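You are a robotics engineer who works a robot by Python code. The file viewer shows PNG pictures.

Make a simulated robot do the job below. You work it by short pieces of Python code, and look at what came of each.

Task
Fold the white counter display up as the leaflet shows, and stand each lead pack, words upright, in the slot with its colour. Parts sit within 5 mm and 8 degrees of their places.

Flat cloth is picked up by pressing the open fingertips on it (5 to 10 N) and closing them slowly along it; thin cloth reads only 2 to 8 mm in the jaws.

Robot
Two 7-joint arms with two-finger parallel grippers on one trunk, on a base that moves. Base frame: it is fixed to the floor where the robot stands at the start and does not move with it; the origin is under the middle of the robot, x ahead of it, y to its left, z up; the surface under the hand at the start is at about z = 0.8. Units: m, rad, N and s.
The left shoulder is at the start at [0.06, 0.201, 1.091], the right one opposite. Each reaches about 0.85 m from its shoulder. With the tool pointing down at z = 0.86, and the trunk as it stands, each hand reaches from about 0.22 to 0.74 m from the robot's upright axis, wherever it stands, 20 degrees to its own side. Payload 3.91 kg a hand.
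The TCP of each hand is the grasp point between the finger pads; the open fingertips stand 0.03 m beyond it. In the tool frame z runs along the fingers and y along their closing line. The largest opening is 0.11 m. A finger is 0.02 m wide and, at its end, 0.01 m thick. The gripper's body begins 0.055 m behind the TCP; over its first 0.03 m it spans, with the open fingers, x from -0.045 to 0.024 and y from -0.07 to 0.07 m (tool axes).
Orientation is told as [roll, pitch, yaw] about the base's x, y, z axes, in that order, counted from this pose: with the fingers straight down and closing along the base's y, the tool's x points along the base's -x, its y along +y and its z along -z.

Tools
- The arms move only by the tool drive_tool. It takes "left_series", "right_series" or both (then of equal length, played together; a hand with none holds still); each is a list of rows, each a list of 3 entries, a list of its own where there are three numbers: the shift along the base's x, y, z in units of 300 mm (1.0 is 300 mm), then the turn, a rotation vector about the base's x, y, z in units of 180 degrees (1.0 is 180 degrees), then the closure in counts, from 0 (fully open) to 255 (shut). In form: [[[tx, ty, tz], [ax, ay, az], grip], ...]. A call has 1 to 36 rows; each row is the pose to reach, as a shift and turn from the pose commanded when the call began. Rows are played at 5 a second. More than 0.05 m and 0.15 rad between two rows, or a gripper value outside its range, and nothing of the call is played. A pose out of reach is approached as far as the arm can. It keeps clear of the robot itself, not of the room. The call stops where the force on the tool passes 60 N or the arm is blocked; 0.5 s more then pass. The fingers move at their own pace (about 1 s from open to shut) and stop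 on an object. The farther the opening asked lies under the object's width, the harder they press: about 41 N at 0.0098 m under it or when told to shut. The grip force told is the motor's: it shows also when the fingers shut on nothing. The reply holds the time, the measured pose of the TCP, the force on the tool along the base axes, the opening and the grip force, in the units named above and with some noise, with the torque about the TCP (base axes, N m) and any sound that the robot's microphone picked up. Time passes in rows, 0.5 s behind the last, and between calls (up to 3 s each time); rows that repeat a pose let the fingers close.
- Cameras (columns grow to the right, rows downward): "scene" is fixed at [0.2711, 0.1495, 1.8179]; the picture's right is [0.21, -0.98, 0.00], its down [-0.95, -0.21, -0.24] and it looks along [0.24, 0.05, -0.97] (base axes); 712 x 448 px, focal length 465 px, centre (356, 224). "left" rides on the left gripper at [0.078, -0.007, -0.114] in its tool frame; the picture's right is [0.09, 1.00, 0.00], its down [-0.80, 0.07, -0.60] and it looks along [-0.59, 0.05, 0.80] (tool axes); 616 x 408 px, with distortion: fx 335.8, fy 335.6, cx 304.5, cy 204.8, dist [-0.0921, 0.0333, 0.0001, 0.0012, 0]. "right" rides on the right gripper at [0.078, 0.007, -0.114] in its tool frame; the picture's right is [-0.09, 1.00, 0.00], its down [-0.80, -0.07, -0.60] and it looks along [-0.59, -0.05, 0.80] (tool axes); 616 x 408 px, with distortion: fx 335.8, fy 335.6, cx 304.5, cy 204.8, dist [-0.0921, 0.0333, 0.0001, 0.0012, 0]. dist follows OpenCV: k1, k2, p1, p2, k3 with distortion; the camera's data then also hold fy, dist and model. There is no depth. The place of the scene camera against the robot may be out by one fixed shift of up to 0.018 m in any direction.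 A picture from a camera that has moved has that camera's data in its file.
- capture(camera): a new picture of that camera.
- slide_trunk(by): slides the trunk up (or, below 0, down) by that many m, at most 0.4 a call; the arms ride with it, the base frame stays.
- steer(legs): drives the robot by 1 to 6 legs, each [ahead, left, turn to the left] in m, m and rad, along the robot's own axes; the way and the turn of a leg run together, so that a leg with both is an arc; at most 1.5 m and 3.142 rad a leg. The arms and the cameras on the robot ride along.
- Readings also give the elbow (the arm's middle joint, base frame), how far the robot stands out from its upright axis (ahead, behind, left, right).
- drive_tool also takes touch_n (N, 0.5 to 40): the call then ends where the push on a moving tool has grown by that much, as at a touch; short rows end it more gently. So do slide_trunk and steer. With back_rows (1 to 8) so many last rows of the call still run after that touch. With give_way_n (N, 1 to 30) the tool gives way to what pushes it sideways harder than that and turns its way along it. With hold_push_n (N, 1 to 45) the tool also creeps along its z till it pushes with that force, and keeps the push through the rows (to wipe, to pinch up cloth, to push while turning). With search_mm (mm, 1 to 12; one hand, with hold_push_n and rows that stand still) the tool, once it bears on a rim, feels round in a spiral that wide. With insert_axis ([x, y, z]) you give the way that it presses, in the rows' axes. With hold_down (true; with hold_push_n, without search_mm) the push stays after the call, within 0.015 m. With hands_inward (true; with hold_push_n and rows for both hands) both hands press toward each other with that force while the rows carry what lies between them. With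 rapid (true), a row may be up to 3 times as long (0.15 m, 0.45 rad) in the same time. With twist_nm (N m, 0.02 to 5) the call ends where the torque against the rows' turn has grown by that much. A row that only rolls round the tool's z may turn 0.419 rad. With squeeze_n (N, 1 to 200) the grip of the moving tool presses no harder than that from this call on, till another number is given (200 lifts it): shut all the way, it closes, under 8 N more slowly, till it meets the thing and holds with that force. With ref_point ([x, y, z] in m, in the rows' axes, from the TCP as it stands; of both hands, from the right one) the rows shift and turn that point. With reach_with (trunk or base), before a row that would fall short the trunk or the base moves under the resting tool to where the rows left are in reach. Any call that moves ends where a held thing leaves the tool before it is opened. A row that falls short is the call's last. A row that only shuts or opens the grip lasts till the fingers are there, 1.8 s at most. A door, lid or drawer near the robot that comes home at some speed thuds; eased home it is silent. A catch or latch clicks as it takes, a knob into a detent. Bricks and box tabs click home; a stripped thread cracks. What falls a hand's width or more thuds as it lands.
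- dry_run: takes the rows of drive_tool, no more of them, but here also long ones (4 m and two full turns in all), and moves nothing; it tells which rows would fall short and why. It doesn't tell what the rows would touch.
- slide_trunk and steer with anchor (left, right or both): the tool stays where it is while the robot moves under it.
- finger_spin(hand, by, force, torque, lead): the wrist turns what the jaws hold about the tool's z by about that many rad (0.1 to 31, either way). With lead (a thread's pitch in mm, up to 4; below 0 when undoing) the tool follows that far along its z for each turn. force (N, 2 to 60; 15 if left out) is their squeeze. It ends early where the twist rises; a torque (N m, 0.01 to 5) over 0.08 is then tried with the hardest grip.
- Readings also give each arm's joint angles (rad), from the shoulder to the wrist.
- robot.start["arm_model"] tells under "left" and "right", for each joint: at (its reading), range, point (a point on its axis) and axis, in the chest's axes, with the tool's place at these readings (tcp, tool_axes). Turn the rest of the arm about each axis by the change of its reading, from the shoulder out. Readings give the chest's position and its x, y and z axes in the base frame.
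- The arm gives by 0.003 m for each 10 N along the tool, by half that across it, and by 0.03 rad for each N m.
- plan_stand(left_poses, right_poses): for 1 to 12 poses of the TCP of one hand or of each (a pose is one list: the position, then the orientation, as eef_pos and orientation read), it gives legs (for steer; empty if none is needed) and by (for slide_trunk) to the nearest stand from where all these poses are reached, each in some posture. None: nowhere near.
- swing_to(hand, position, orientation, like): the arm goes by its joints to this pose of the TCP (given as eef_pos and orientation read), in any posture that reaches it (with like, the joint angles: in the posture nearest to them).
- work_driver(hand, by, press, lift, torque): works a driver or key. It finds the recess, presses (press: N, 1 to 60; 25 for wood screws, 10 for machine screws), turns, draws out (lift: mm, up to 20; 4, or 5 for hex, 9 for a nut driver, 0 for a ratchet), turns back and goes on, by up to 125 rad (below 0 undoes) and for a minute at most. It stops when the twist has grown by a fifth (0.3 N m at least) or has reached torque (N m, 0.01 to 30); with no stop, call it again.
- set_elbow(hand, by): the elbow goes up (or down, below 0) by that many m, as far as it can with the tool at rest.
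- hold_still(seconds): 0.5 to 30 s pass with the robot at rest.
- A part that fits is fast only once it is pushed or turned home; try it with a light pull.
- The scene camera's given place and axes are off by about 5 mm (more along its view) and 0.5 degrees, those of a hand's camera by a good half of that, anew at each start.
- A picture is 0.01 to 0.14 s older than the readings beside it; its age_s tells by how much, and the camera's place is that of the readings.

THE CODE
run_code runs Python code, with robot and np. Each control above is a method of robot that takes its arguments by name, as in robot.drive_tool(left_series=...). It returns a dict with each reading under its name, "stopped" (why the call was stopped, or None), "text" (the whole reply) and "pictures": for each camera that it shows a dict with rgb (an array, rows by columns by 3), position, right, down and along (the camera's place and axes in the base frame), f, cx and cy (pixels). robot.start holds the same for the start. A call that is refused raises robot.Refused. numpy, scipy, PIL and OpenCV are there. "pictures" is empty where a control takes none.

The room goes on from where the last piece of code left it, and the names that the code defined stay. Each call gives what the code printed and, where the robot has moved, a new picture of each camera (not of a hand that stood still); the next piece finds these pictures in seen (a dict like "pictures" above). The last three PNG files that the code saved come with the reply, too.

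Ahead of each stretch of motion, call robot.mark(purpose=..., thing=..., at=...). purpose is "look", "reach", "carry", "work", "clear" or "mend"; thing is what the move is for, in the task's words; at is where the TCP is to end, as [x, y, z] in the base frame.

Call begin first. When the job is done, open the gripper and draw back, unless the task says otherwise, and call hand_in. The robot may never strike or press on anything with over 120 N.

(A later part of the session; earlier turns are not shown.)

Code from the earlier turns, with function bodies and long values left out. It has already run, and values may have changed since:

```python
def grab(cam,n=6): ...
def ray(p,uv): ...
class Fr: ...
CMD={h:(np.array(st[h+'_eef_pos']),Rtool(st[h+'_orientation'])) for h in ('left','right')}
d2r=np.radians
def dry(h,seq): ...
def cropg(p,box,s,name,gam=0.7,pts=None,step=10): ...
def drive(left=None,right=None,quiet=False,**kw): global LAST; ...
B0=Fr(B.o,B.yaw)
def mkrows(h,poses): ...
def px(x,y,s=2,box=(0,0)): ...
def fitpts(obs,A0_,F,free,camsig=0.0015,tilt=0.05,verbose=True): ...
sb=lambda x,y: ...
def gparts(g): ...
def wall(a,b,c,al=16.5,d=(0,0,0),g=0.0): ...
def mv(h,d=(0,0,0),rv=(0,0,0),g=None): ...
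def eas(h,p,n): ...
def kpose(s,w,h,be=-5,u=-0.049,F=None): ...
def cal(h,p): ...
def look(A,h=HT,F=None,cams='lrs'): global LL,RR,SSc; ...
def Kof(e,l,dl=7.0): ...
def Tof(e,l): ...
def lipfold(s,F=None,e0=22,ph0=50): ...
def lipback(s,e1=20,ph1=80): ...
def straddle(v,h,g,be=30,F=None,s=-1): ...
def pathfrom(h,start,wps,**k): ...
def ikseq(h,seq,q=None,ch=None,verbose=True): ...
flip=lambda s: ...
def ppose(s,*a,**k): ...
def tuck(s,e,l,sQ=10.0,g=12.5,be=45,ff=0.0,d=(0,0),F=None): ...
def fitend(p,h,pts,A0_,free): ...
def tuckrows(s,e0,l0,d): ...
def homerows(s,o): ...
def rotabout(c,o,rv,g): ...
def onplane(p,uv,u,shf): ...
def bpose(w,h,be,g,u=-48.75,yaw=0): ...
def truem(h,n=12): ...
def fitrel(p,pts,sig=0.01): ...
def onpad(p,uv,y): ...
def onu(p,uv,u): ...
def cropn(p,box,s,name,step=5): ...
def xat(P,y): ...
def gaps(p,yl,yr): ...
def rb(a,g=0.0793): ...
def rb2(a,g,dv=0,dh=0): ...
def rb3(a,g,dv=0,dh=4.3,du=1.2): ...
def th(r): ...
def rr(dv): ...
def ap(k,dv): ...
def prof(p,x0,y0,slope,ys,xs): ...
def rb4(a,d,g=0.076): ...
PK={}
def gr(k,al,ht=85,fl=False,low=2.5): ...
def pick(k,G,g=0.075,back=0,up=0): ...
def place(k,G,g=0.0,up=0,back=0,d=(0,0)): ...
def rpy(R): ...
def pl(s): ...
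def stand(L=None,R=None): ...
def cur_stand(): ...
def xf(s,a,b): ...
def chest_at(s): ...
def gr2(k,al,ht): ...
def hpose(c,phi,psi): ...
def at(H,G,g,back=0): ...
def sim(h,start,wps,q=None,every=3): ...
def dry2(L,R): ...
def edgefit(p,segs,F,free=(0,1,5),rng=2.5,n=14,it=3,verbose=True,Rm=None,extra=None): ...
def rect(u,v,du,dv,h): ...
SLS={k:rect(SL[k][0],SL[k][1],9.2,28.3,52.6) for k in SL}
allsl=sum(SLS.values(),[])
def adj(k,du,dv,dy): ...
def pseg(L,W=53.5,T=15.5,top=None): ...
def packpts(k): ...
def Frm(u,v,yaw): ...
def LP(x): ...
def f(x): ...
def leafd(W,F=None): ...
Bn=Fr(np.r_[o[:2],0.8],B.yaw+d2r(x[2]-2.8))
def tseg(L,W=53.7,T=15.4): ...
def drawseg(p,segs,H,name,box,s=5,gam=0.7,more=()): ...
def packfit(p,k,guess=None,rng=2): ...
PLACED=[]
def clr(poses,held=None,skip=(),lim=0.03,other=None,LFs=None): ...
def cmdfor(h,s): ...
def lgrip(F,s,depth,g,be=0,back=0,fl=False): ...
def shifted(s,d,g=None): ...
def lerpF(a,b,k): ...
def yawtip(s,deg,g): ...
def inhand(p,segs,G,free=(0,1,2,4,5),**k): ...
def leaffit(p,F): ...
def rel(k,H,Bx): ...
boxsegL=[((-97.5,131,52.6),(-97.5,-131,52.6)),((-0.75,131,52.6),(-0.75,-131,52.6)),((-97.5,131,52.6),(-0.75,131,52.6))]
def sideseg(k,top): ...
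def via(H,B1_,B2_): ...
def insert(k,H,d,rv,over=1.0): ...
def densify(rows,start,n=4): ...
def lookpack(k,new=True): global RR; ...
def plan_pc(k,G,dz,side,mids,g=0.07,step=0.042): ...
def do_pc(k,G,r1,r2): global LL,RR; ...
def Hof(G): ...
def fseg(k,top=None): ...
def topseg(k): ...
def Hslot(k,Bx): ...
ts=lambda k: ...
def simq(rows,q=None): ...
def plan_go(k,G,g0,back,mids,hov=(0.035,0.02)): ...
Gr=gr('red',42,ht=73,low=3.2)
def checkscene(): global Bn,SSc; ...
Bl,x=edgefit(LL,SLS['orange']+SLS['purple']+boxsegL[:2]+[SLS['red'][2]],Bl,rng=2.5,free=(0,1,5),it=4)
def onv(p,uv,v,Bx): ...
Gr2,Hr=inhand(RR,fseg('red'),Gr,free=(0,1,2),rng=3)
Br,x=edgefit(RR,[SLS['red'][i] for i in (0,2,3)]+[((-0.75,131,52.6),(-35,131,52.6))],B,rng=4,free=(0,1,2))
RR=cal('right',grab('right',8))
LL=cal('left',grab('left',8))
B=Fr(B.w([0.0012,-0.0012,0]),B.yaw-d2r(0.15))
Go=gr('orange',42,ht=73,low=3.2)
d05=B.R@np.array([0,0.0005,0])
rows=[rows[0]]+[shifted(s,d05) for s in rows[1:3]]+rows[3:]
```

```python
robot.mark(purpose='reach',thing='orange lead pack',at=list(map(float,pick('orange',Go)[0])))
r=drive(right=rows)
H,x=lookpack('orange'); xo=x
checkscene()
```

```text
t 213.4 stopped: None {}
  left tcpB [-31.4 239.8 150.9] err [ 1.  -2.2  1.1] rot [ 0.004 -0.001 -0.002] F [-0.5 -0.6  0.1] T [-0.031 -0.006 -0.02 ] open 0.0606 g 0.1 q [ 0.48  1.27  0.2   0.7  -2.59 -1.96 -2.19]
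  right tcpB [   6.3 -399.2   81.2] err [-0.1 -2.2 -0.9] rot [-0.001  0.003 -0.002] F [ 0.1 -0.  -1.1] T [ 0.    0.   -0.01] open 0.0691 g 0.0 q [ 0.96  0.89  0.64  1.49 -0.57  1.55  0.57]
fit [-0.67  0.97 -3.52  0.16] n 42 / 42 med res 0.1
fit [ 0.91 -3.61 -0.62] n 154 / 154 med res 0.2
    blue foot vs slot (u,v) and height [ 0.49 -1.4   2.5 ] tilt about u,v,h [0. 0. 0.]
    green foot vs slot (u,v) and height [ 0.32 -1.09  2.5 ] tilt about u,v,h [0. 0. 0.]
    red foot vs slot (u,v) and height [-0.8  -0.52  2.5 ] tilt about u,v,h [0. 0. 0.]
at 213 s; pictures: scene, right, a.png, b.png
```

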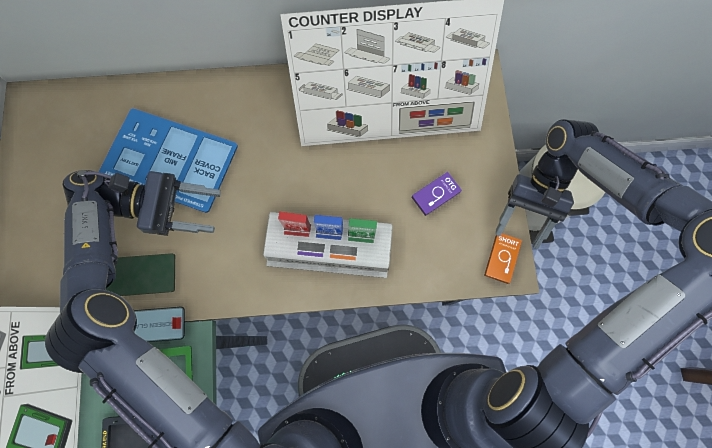

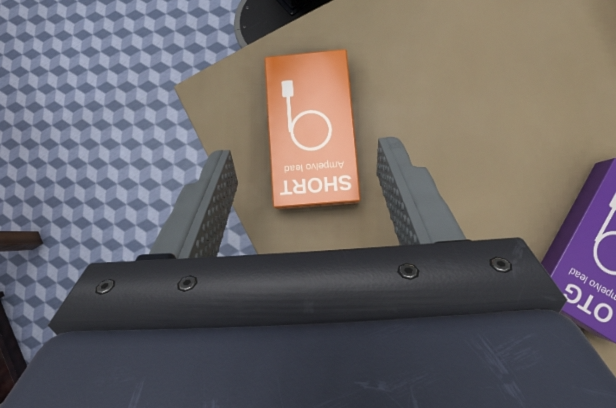

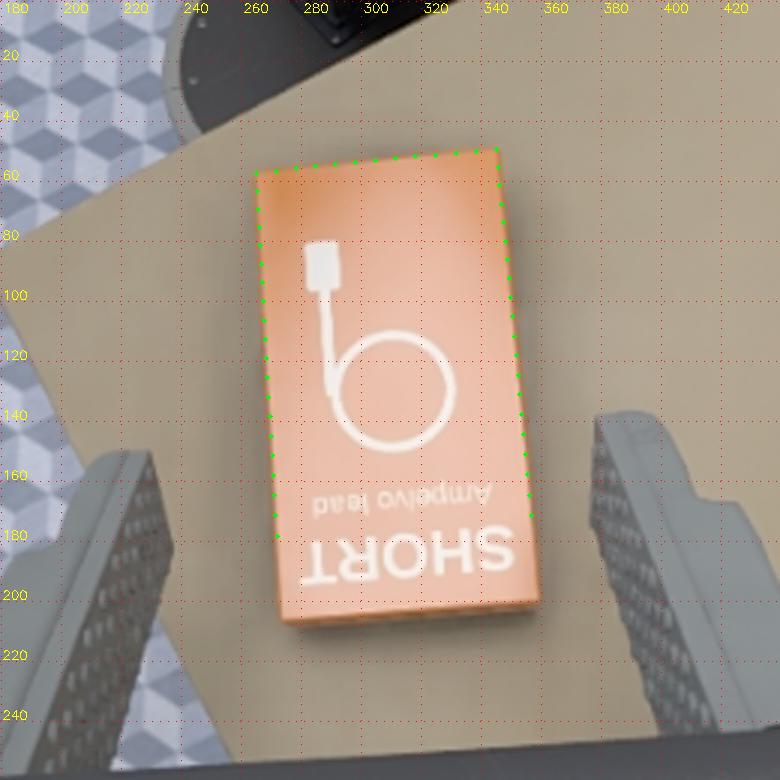

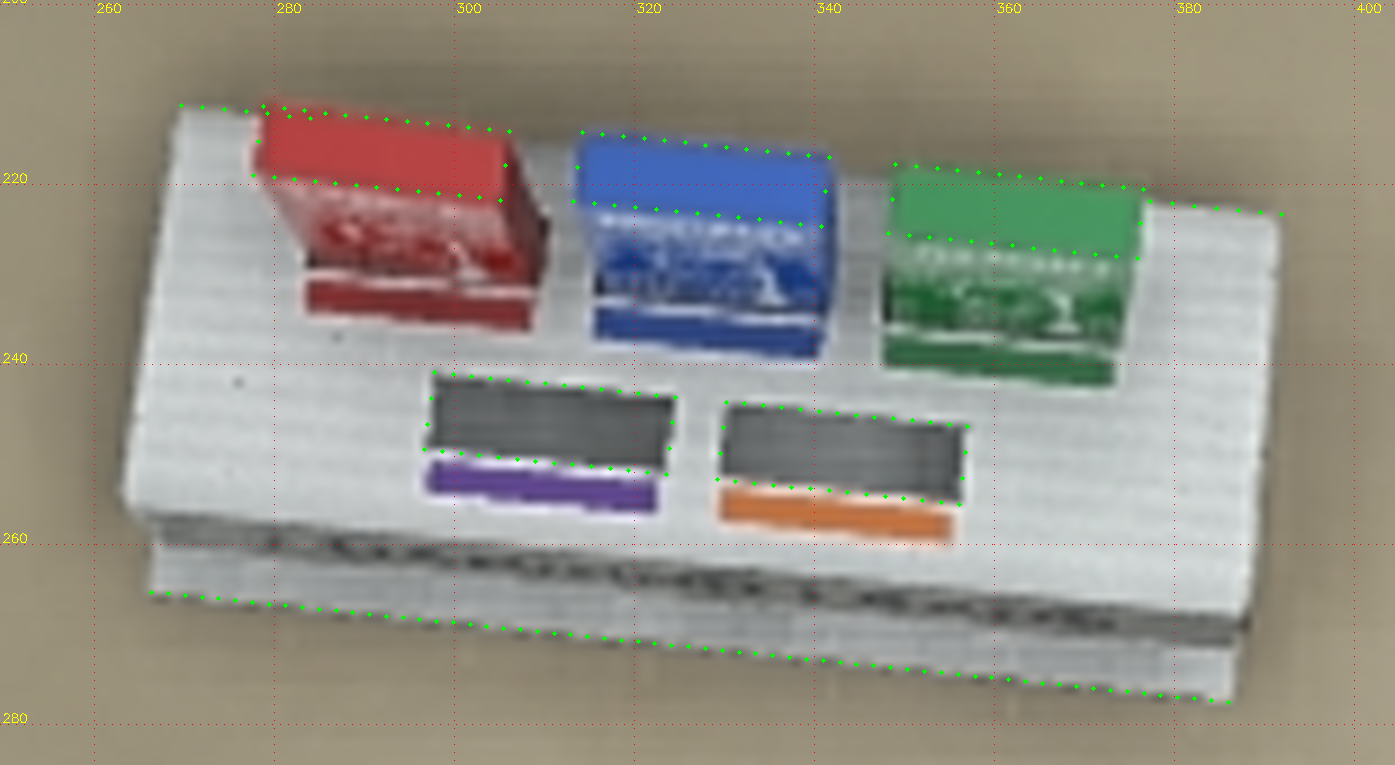

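```python
Bn=Fr(Bn.w([0.0009,-0.0036,0]),Bn.yaw-d2r(0.62)); B=Fr(Bn.w([-0.0003,-0.0012,0]),Bn.yaw+d2r(0.15))
adj('orange',xo[0]+1,xo[1],xo[3])
r1,r2=plan_pc('orange',Go,0,(1.5,0),[(-55,-300,135,0.42),(-100,-135,178,0.95)])
D_=densify(r2,r1[-1]); clr(D_[10:-6],held=('orange',Go),lim=0.05)
simq(r1+r2+[place('orange',Go)])
```

```text
clr(16): {'fing/table': (3.6, 15)}
clr(54): {'PACK/table': (33.6, 0), 'PACK/box': (9.9, 53), 'PACK/green': (23.5, 53), 'fing/green': (26.9, 53), 'fing/blue': (26.9, 53), 'PACK/blue': (23.5, 53)}
5 16 every row is in reach [  -3. -388.   33.] [-91. -34. 153.]
clr(48): {'fing/table': (49.2, 0), 'PACK/table': (33.6, 0), 'PACK/box': (15.7, 47), 'fing/green': (31.1, 47), 'PACK/green': (26.3, 47), 'fing/blue': (31.1, 47), 'PACK/blue': (27.3, 47)}
   q [-0.47  1.13  0.43  2.09 -1.83  1.39  2.68] elbow [0.42 0.07 1.27] wrist [0.27 0.19 1.03] to left arm 0.231
at 213 s; pictures: scene
```

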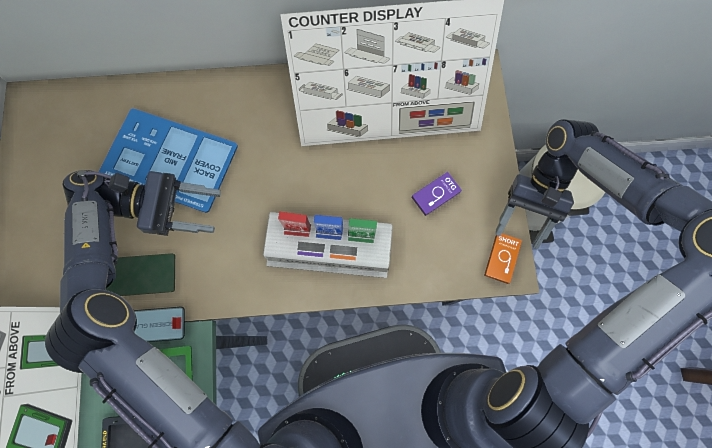

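```python
do_pc('orange',Go,r1,r2)
Bl=(Bl[0]+B.R@[0,-0.003,0],Bl[1])
Bl,x=edgefit(LL,SLS['purple']+boxsegL[:2]+[((-110,133,2.5),(-110,100,2.5))],Bl,rng=2.5,free=(0,1,5),it=4)
H0=Hof(Go); print('nominal'); rel('orange',H0,(B.o,B.R))
Hl,x=edgefit(LL,sideseg('orange',5),via(H0,(B.o,B.R),Bl),rng=3,free=(0,2,4)); rel('orange',Hl,Bl)
drawseg(LL,sideseg('orange',49),Hl,'b.png',(280,0,390,150),s=7,more=((allsl+boxsegL,Bl),))
Go2,Hr=inhand(RR,fseg('orange'),Go,free=(0,1,2),rng=3)
Br,x=edgefit(RR,[SLS['orange'][i] for i in (0,2,3)]+[SLS['purple'][i] for i in (0,2)],B,rng=4,free=(0,1,2)); rel('orange',Hr,Br)
drawseg(RR,fseg('orange'),Hr,'a.png',(150,0,500,150),s=4,more=((allsl,Br),))
```

```text
t 216.0 stopped: None {}
  left tcpB [-33.7 242.4 150.8] err [ 1.  -2.2  1.1] rot [ 0.004 -0.    -0.002] F [ 0.3 -0.1  0.3] T [0.   0.   0.02] open 0.0606 g 0.1 q [ 0.48  1.27  0.2   0.7  -2.59 -1.96 -2.19]
  right tcpB [  -3.6 -389.4   34.8] err [-0.5 -1.8  1.8] rot [-0.     0.003  0.001] F [-0.9  0.3  0.3] T [ 0.029 -0.013  0.01 ] open 0.0525 g 13.5 q [ 0.96  0.98  0.61  1.52 -0.63  1.45  0.59]
t 219.6 stopped: None {}
  left tcpB [-35.  243.4 150.4] err [-0.2 -1.2  0.6] rot [ 0.     0.002 -0.002] F [ 0.1 -0.9 -0.6] T [ 0.008 -0.021 -0.01 ] open 0.0606 g 0.0 q [ 0.48  1.27  0.2   0.7  -2.59 -1.96 -2.19]
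  right tcpB [-91.1 -33.8 152.3] err [ 0.   0.5 -0.7] rot [0.004 0.005 0.001] F [-0.7  1.  -0.7] T [-0.056  0.036 -0.01 ] open 0.0523 g 19.3 q [-0.39  1.    0.6   2.11 -1.74  1.47  2.54]
fit [-0.91 -2.71 -0.12] n 93 / 98 med res 0.12
nominal
    orange foot vs slot (u,v) and height [ 1.03  0.82 61.63] tilt about u,v,h [0.21 0.31 0.04]
fit [ 1.11 -1.72 -0.15] n 42 / 42 med res 0.1
    orange foot vs slot (u,v) and height [ 2.88  0.82 62.73] tilt about u,v,h [0.21 0.16 0.04]
fit [ 0.08 -0.03 -1.55] n 42 / 42 med res 0.11
fit [0.14 1.55 0.22] n 57 / 70 med res 0.1
    orange foot vs slot (u,v) and height [ 2.43 -0.76 61.49] tilt about u,v,h [0.21 0.31 0.04]
at 220 s; pictures: scene, right, b.png, a.png
```

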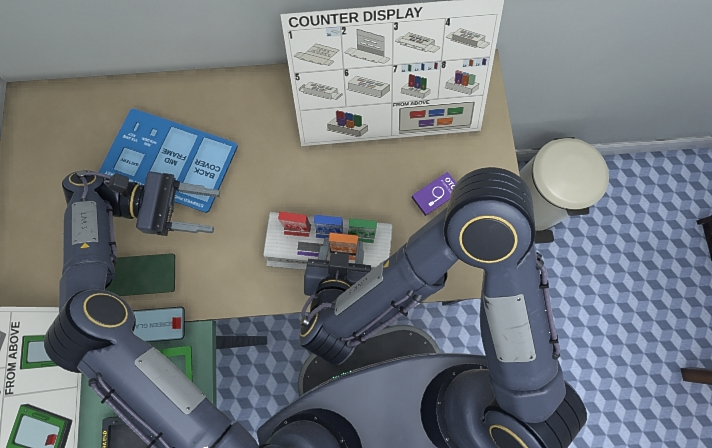

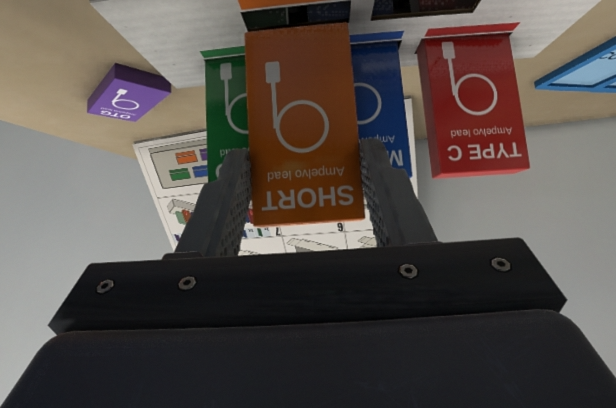

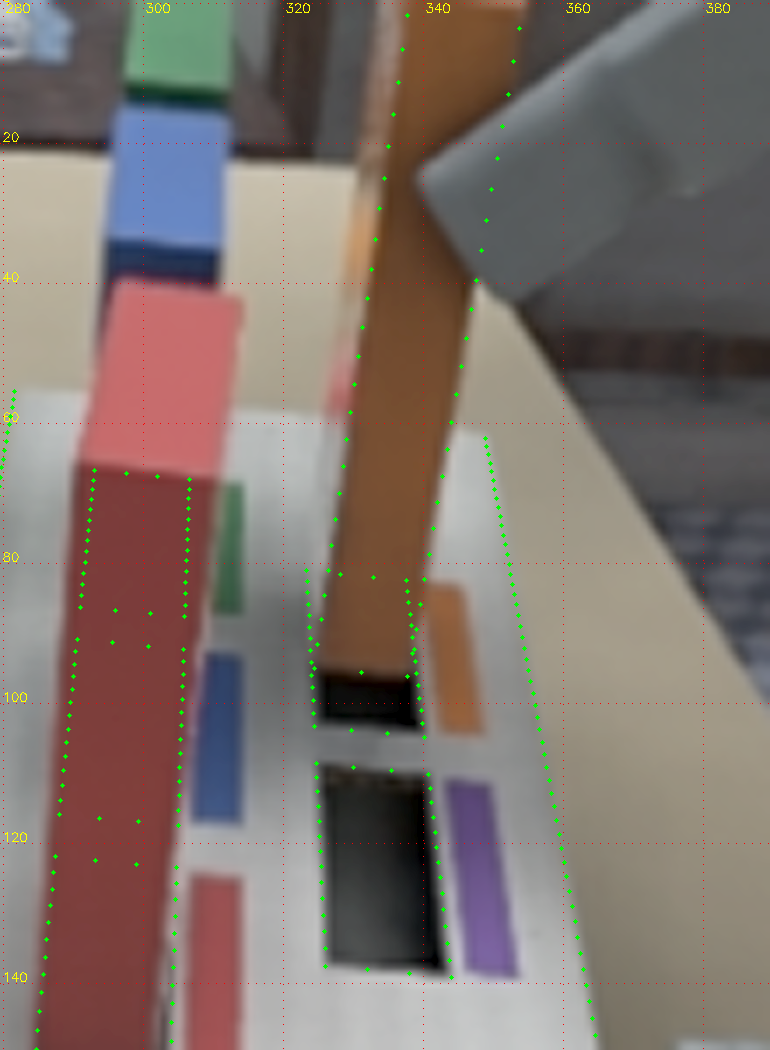

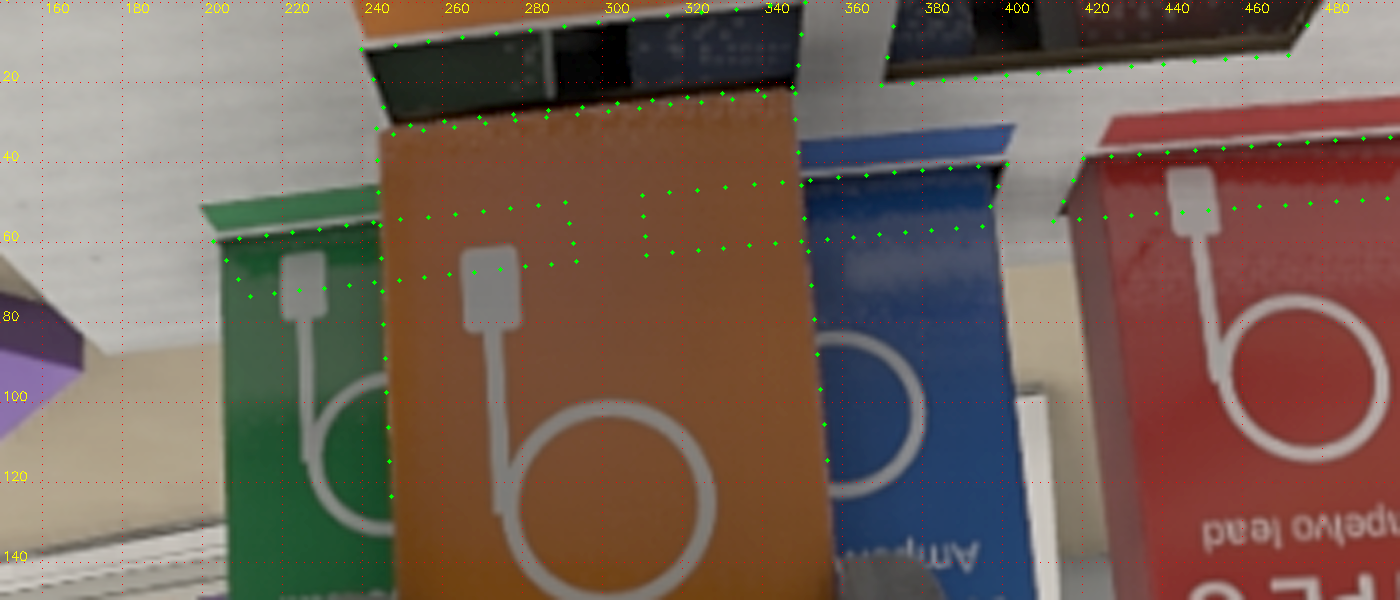

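```python
print(dry('right',[mv('right',(-3,0,-30)),mv('right',(-3,0,-61))])['text'])
r=insert('orange',Hr,(2.9,-0.4,62.0),(0.15,0.3,0),over=1.5)
RR=cal('right',grab('right',8)); cropg(RR,(170,20,430,200),5,'a.png',step=20)
LL=cal('left',grab('left',8)); cropg(LL,(260,0,410,170),5,'b.png',step=20)
```

```text
every row is in reach
t 222.7 stopped: None {}
  left tcpB [-35.  243.5 150.5] err [-0.3 -1.1  0.7] rot [ 0.     0.002 -0.002] F [ 0.2  0.7 -0.5] T [ 0.003  0.03  -0.03 ] open 0.0606 g 0.0 q [ 0.48  1.27  0.2   0.7  -2.59 -1.96 -2.19]
  right tcpB [-94.9 -35.   92.6] err [-0.4 -1.4  0.7] rot [0.007 0.005 0.002] F [ 0.8 -0.4 -0.5] T [-0.009  0.011  0.01 ] open 0.0523 g 19.3 q [-0.42  1.16  0.5   2.1  -1.86  1.46  2.68]
at 223 s; pictures: scene, right, a.png, b.png
```

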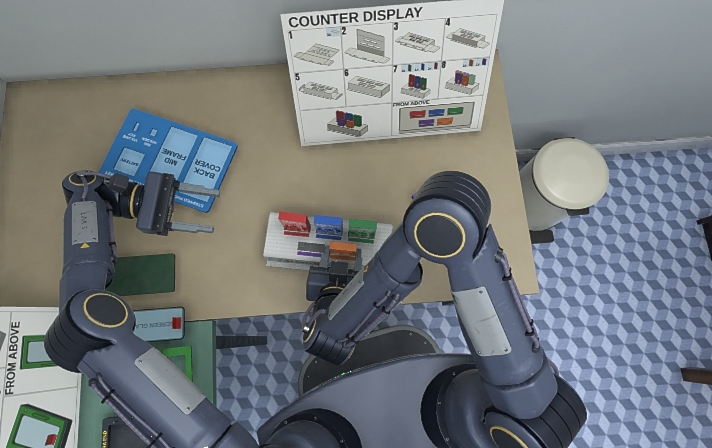

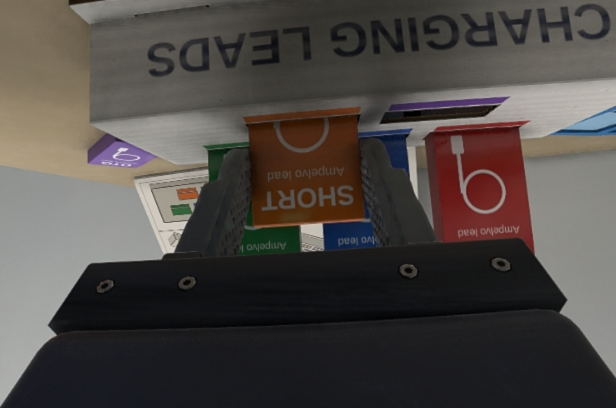

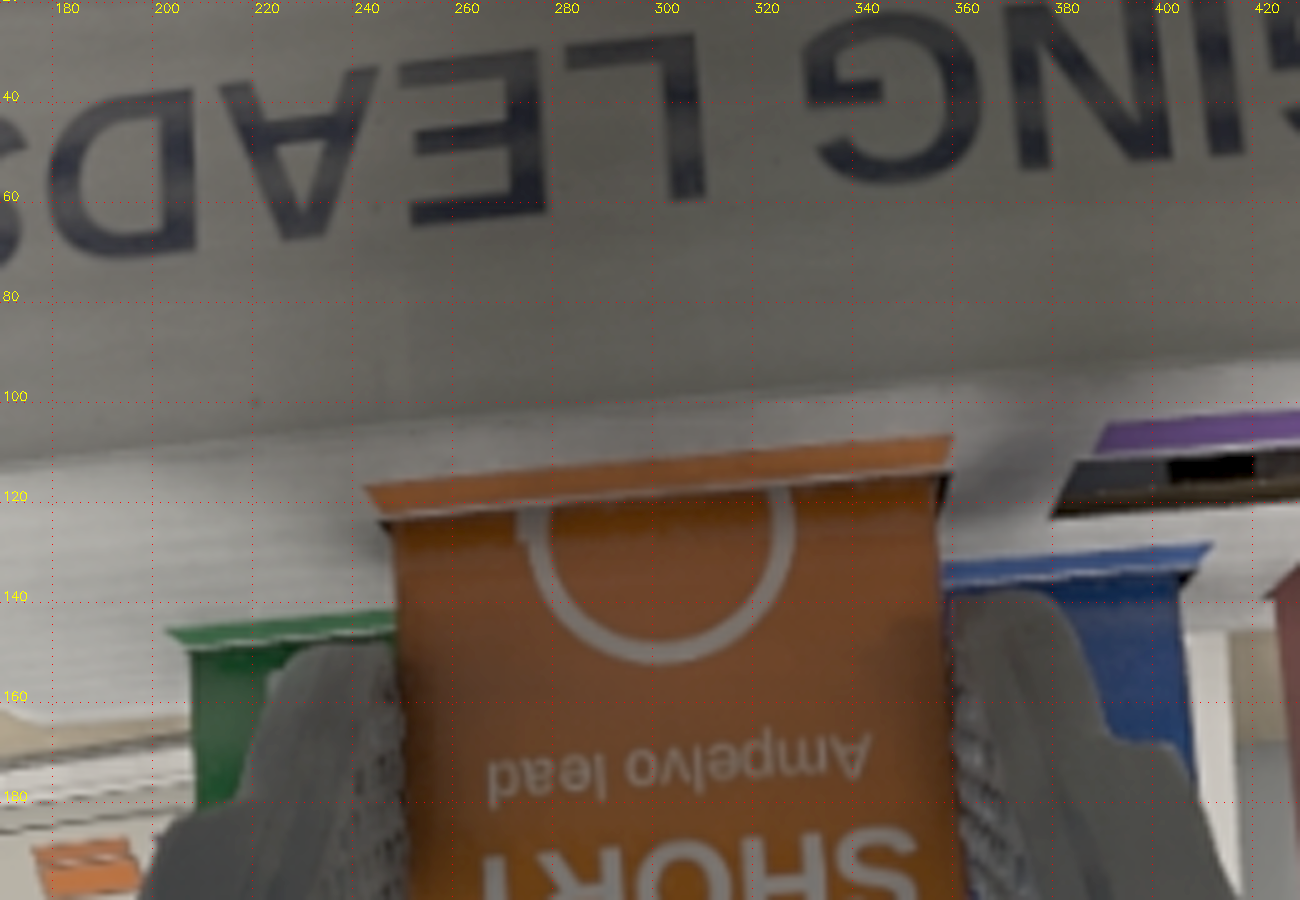

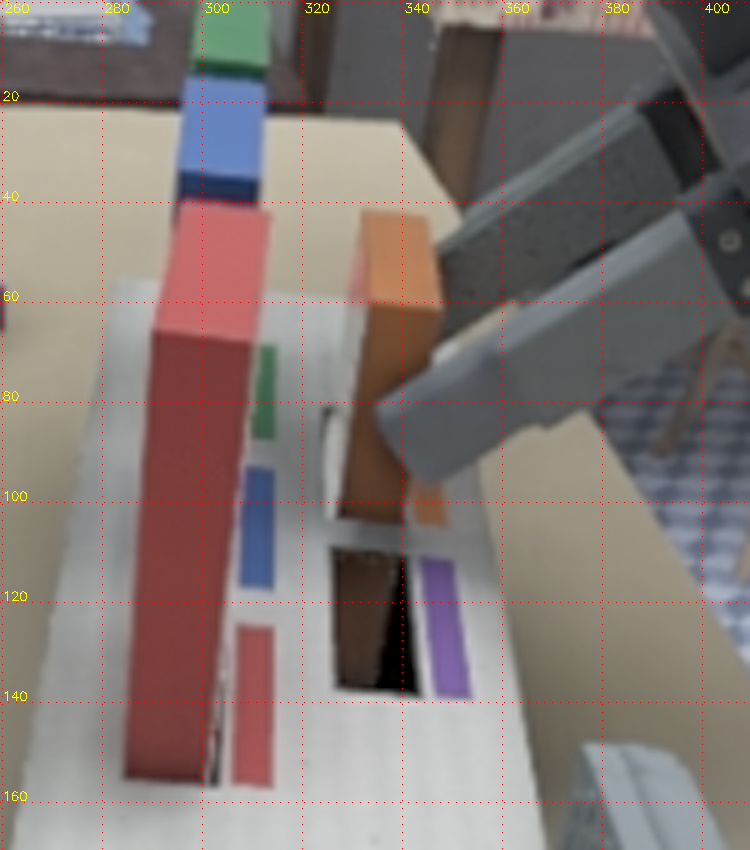

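```python
PLACED.append('orange')
B=Fr(B.w([0.0002,0.0008,0]),B.yaw)
Gp=gr('purple',42,ht=73,low=3.0)
seat=mv('right',(0.8,0,-1.5),g=0.0)
sv=CMD['right']; CMD['right']=(seat[0],seat[1])
rows=plan_go('purple',Gp,0.066,0.052,[(-128,-130,128,0.08),(-60,-215,115,0.45)])
CMD['right']=sv
```

```text
clr(76): {'fing/box': (9.9, 0), 'fing/green': (29.1, 0), 'fing/orange': (6.0, 0), 'fing/blue': (29.1, 0)}
clr(60): {'fing/orange': (27.1, 5)}
19 every row is in reach [ 122. -272.   82.]
at 223 s; pictures: scene
```

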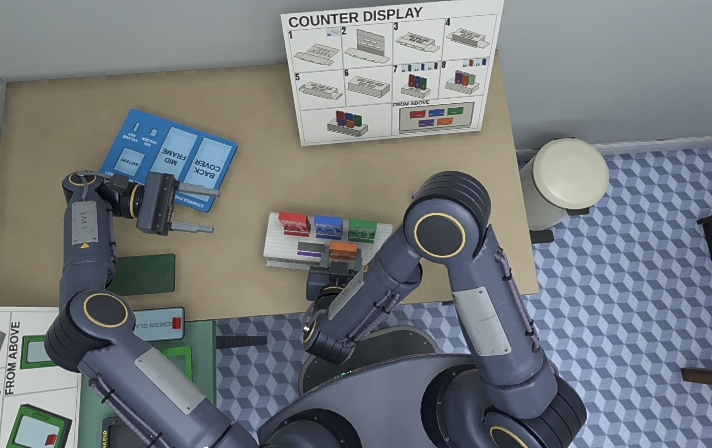

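```python
robot.mark(purpose='reach',thing='purple lead pack',at=list(map(float,pick('purple',Gp)[0])))
r=drive(right=[seat]+rows)
H,x=lookpack('purple'); xp=x
checkscene()
```

```text
t 228.1 stopped: None {}
  left tcpB [-34.7 243.2 149.6] err [ 0.2 -0.6 -0.1] rot [ 0.001 -0.    -0.001] F [ 0.1 -0.7  0.4] T [-0.009  0.011  0.02 ] open 0.0606 g 0.1 q [ 0.48  1.27  0.2   0.7  -2.59 -1.96 -2.19]
  right tcpB [ 121.  -268.5   82.5] err [-0.8  3.   0.6] rot [-0.001  0.004 -0.003] F [-0.5 -0.8 -0.1] T [ 0.    0.   -0.06] open 0.0693 g 0.1 q [ 0.86  1.13  0.87  1.19 -0.48  1.41  1.21]
fit [-3.29  4.61 -1.77  0.08] n 42 / 42 med res 0.12
fit [-0.59 -0.43 -0.15] n 97 / 98 med res 0.19
    blue foot vs slot (u,v) and height [ 0.66 -1.19  2.5 ] tilt about u,v,h [0. 0. 0.]
    green foot vs slot (u,v) and height [ 0.38 -0.86  2.5 ] tilt about u,v,h [0. 0. 0.]
    red foot vs slot (u,v) and height [-0.26 -0.14  2.5 ] tilt about u,v,h [0. 0. 0.]
    orange foot vs slot (u,v) and height [ 0.16 -0.76  2.5 ] tilt about u,v,h [0. 0. 0.]
at 228 s; pictures: scene, right, a.png, b.png
```

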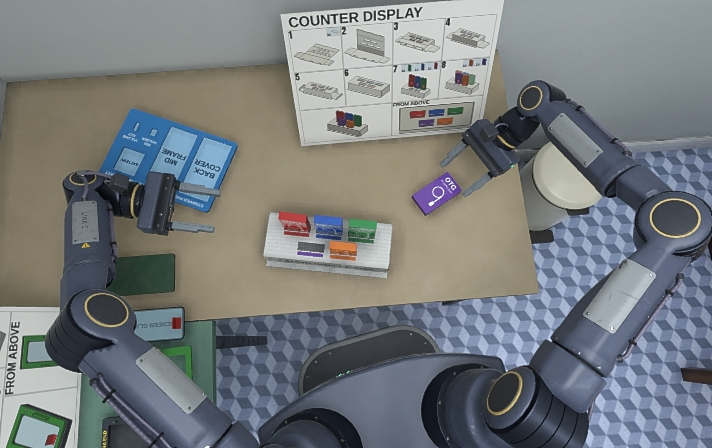

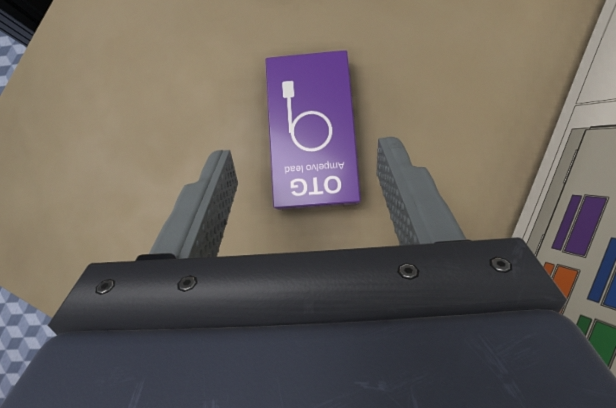

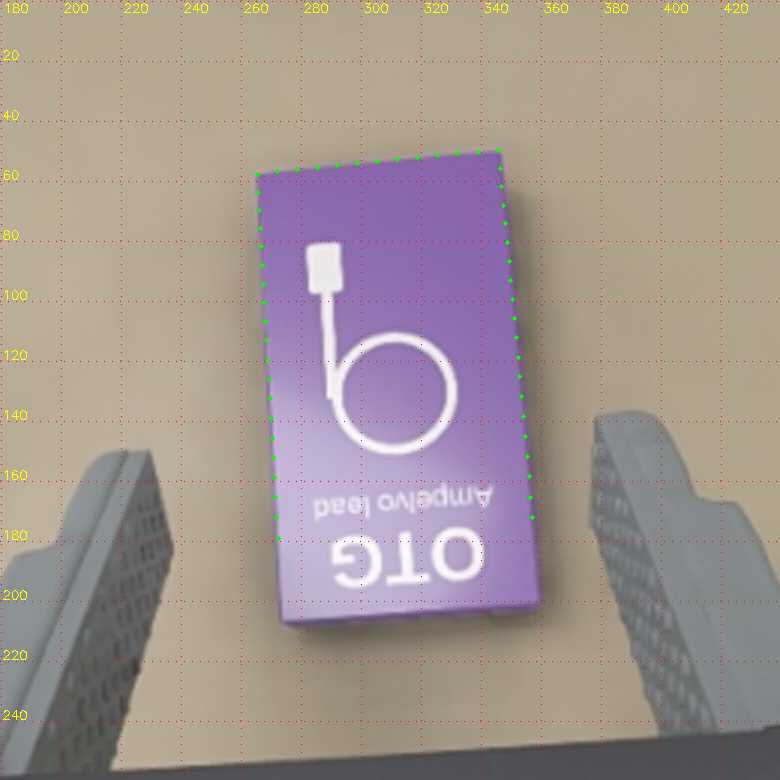

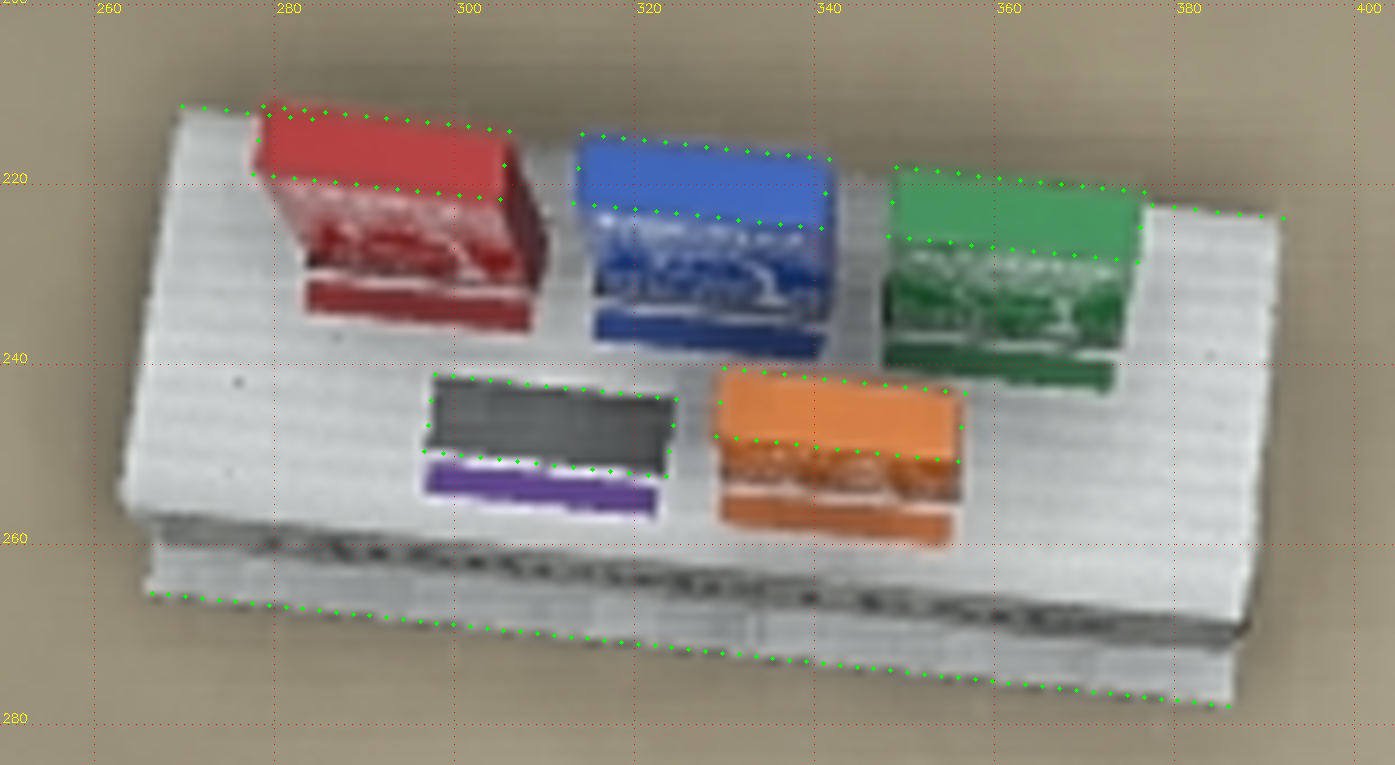

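```python
adj('purple',xp[0]+0.5,xp[1],xp[3])
r1,r2=plan_pc('purple',Gp,0,(0,2),[(25,-238,135,0.3),(-102,-150,210,0.85),(-102,38,218,1.0)])
D_=densify(r2,r1[-1]); clr(D_[10:-10],held=('purple',Gp),lim=0.05)
simq(r1+r2+[place('purple',Gp)])
```

```text
clr(16): {'fing/table': (1.8, 15)}
clr(70): {'PACK/table': (37.9, 0), 'PACK/box': (9.9, 69), 'PACK/orange': (16.1, 60), 'PACK/blue': (25.0, 69), 'PACK/red': (25.0, 69), 'fing/red': (28.2, 69), 'fing/blue': (28.2, 69), 'fing/orange': (25.8, 69)}
5 20 every row is in reach [ 116. -259.   31.] [-92.  36. 153.]
clr(60): {'PACK/table': (37.9, 0), 'PACK/box': (33.4, 20), 'PACK/green': (40.3, 53), 'PACK/orange': (16.8, 59), 'PACK/blue': (33.3, 59), 'PACK/red': (33.2, 59)}
   q [-0.59  1.2   0.4   1.84 -1.73  1.35  2.54] elbow [0.4  0.1  1.26] wrist [0.26 0.26 1.03] to left arm 0.194
at 228 s; pictures: scene
```

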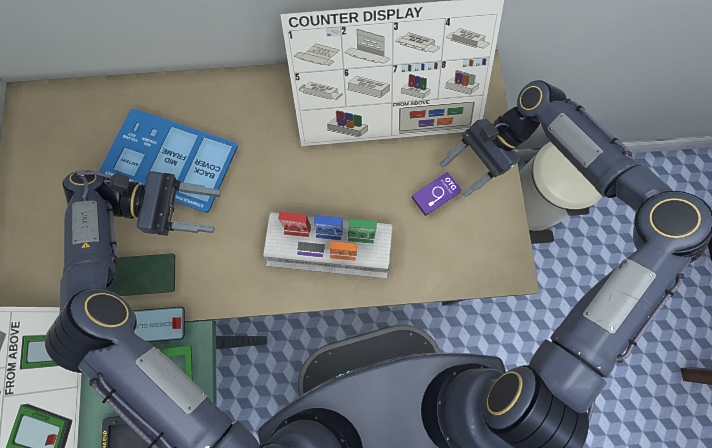

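```python
do_pc('purple',Gp,r1,r2)
Bl,x=edgefit(LL,[SLS['purple'][2]]+boxsegL[:2]+[((-110,133,2.5),(-110,100,2.5))],Bl,rng=2.5,free=(0,1,5),it=4)
H0=Hof(Gp); print('nominal'); rel('purple',H0,(B.o,B.R))
Hl,x=edgefit(LL,sideseg('purple',5),via(H0,(B.o,B.R),Bl),rng=3,free=(0,2,4)); rel('purple',Hl,Bl)
drawseg(LL,sideseg('purple',49),Hl,'b.png',(280,0,390,160),s=7,more=((allsl+boxsegL,Bl),))
Gp2,Hr=inhand(RR,fseg('purple'),Gp,free=(0,1,2),rng=3)
Br,x=edgefit(RR,[SLS['purple'][i] for i in (0,2,3)]+[((-0.75,131,52.6),(-60,131,52.6))],B,rng=4,free=(0,1,2)); rel('purple',Hr,Br)
drawseg(RR,fseg('purple'),Hr,'a.png',(150,0,500,150),s=4,more=((allsl,Br),))
```

```text
t 230.8 stopped: None {}
  left tcpB [-34.8 243.2 149.5] err [ 0.1 -0.6 -0.2] rot [ 0.001 -0.    -0.001] F [-0.1 -0.9  0.3] T [-0.009  0.011  0.04 ] open 0.0606 g 0.0 q [ 0.48  1.27  0.2   0.7  -2.59 -1.96 -2.19]
  right tcpB [ 115.6 -257.7   31.3] err [-0.   1.6 -0. ] rot [-0.     0.005 -0.005] F [-0.6 -1.2  2.6] T [ 0.033 -0.064 -0.02 ] open 0.0524 g 19.7 q [ 0.86  1.22  0.84  1.19 -0.54  1.33  1.18]
t 235.8 stopped: None {}
  left tcpB [-35.2 244.7 150.7] err [-0.3  0.9  1. ] rot [ 0.002  0.    -0.001] F [0.6 0.3 0.3] T [-0.033 -0.027 -0.01 ] open 0.0606 g 0.1 q [ 0.48  1.27  0.2   0.7  -2.59 -1.96 -2.19]
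  right tcpB [-93.7  37.6 153.7] err [-1.3  1.4  0.6] rot [ 0.003  0.008 -0.005] F [ 0.1  0.1 -0.6] T [ 0.01  -0.001  0.01 ] open 0.0523 g 19.2 q [-0.49  1.11  0.6   1.85 -1.7   1.49  2.42]
fit [ 0.14  2.33 -0.06] n 48 / 56 med res 0.1
nominal
    purple foot vs slot (u,v) and height [-2.01  3.53 62.95] tilt about u,v,h [ 0.16  0.44 -0.26]
fit [-1.59 -1.11  0.12] n 39 / 42 med res 0.25
    purple foot vs slot (u,v) and height [-1.01  3.53 61.36] tilt about u,v,h [ 0.16  0.56 -0.26]
fit [-1.56  0.08  0.24] n 42 / 42 med res 0.19
fit [-1.22 -0.83 -0.81] n 50 / 56 med res 0.1
    purple foot vs slot (u,v) and height [-1.04  4.46 62.2 ] tilt about u,v,h [ 0.16  0.44 -0.26]
at 236 s; pictures: scene, right, b.png, a.png
```

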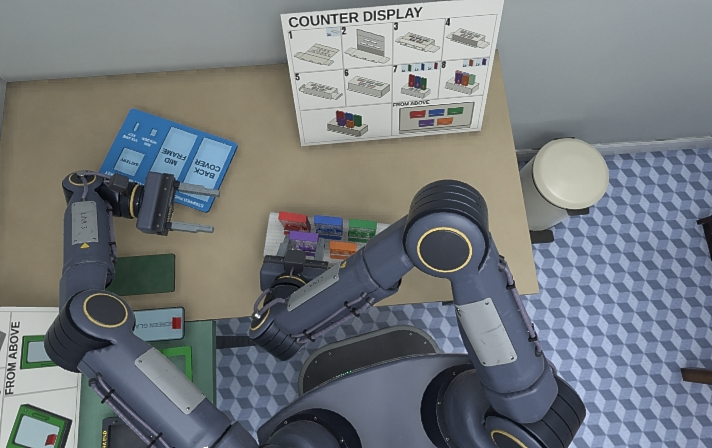

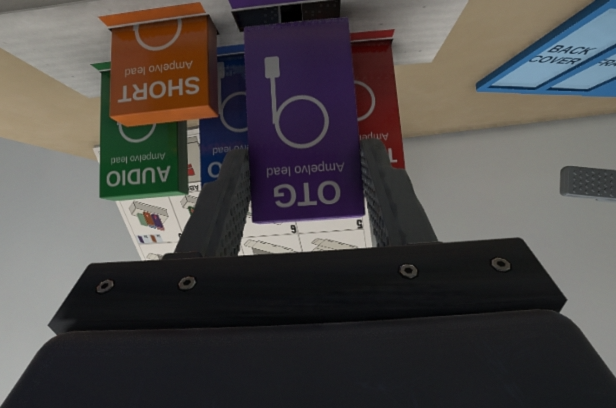

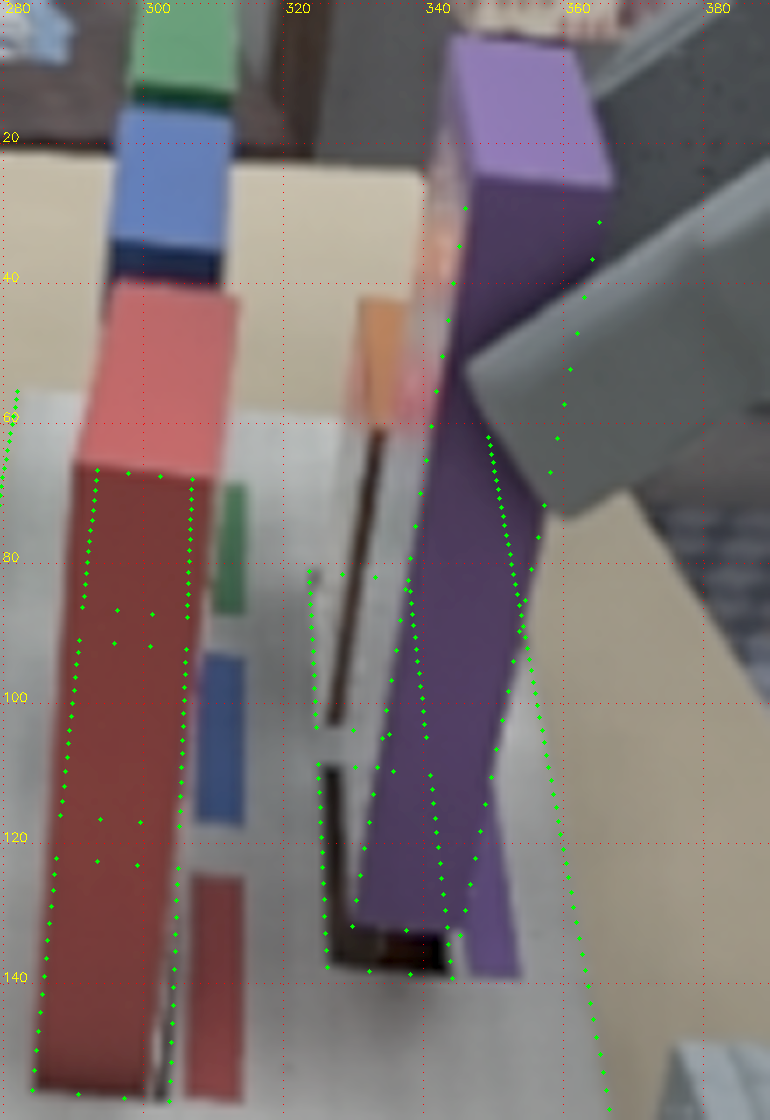

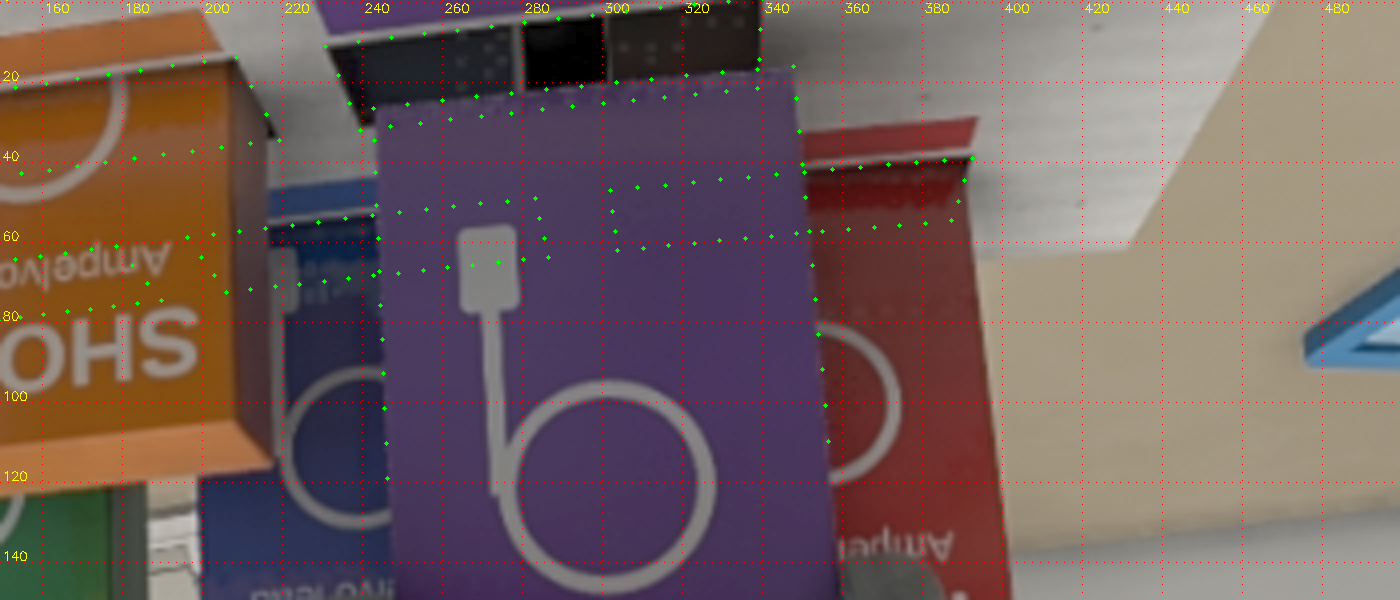

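```python
print(dry('right',[mv('right',(1,-4,-30)),mv('right',(1,-4,-61))])['text'])
r=insert('purple',Hr,(-1.2,4.1,62.2),(0.15,0.45,-0.15),over=1.8)
RR=cal('right',grab('right',8)); cropg(RR,(150,20,410,200),5,'a.png',step=20)
LL=cal('left',grab('left',8)); cropg(LL,(260,0,410,170),5,'b.png',step=20)
```

```text
every row is in reach
t 239.3 stopped: stopped in row 14 (right hand): the force on the tool changed by as much as was asked; the commanded pose now lies on the row's line, as far along as the tool got {}
  left tcpB [-35.1 244.7 150.7] err [0. 0. 0.] rot [0. 0. 0.] F [ 0.1 -0.2  0.4] T [-0.003 -0.03  -0.03 ] open 0.0606 g 0.0 q [ 0.48  1.27  0.2   0.7  -2.59 -1.96 -2.19]
  right tcpB [-92.6  32.9  94.2] err [0. 0. 0.] rot [0. 0. 0.] F [-0.3 -0.3 -0.6] T [0.035 0.047 0.   ] open 0.0523 g 18.9 q [-0.5   1.24  0.5   1.86 -1.8   1.45  2.54]
at 239 s; pictures: scene, right, a.png, b.png
```

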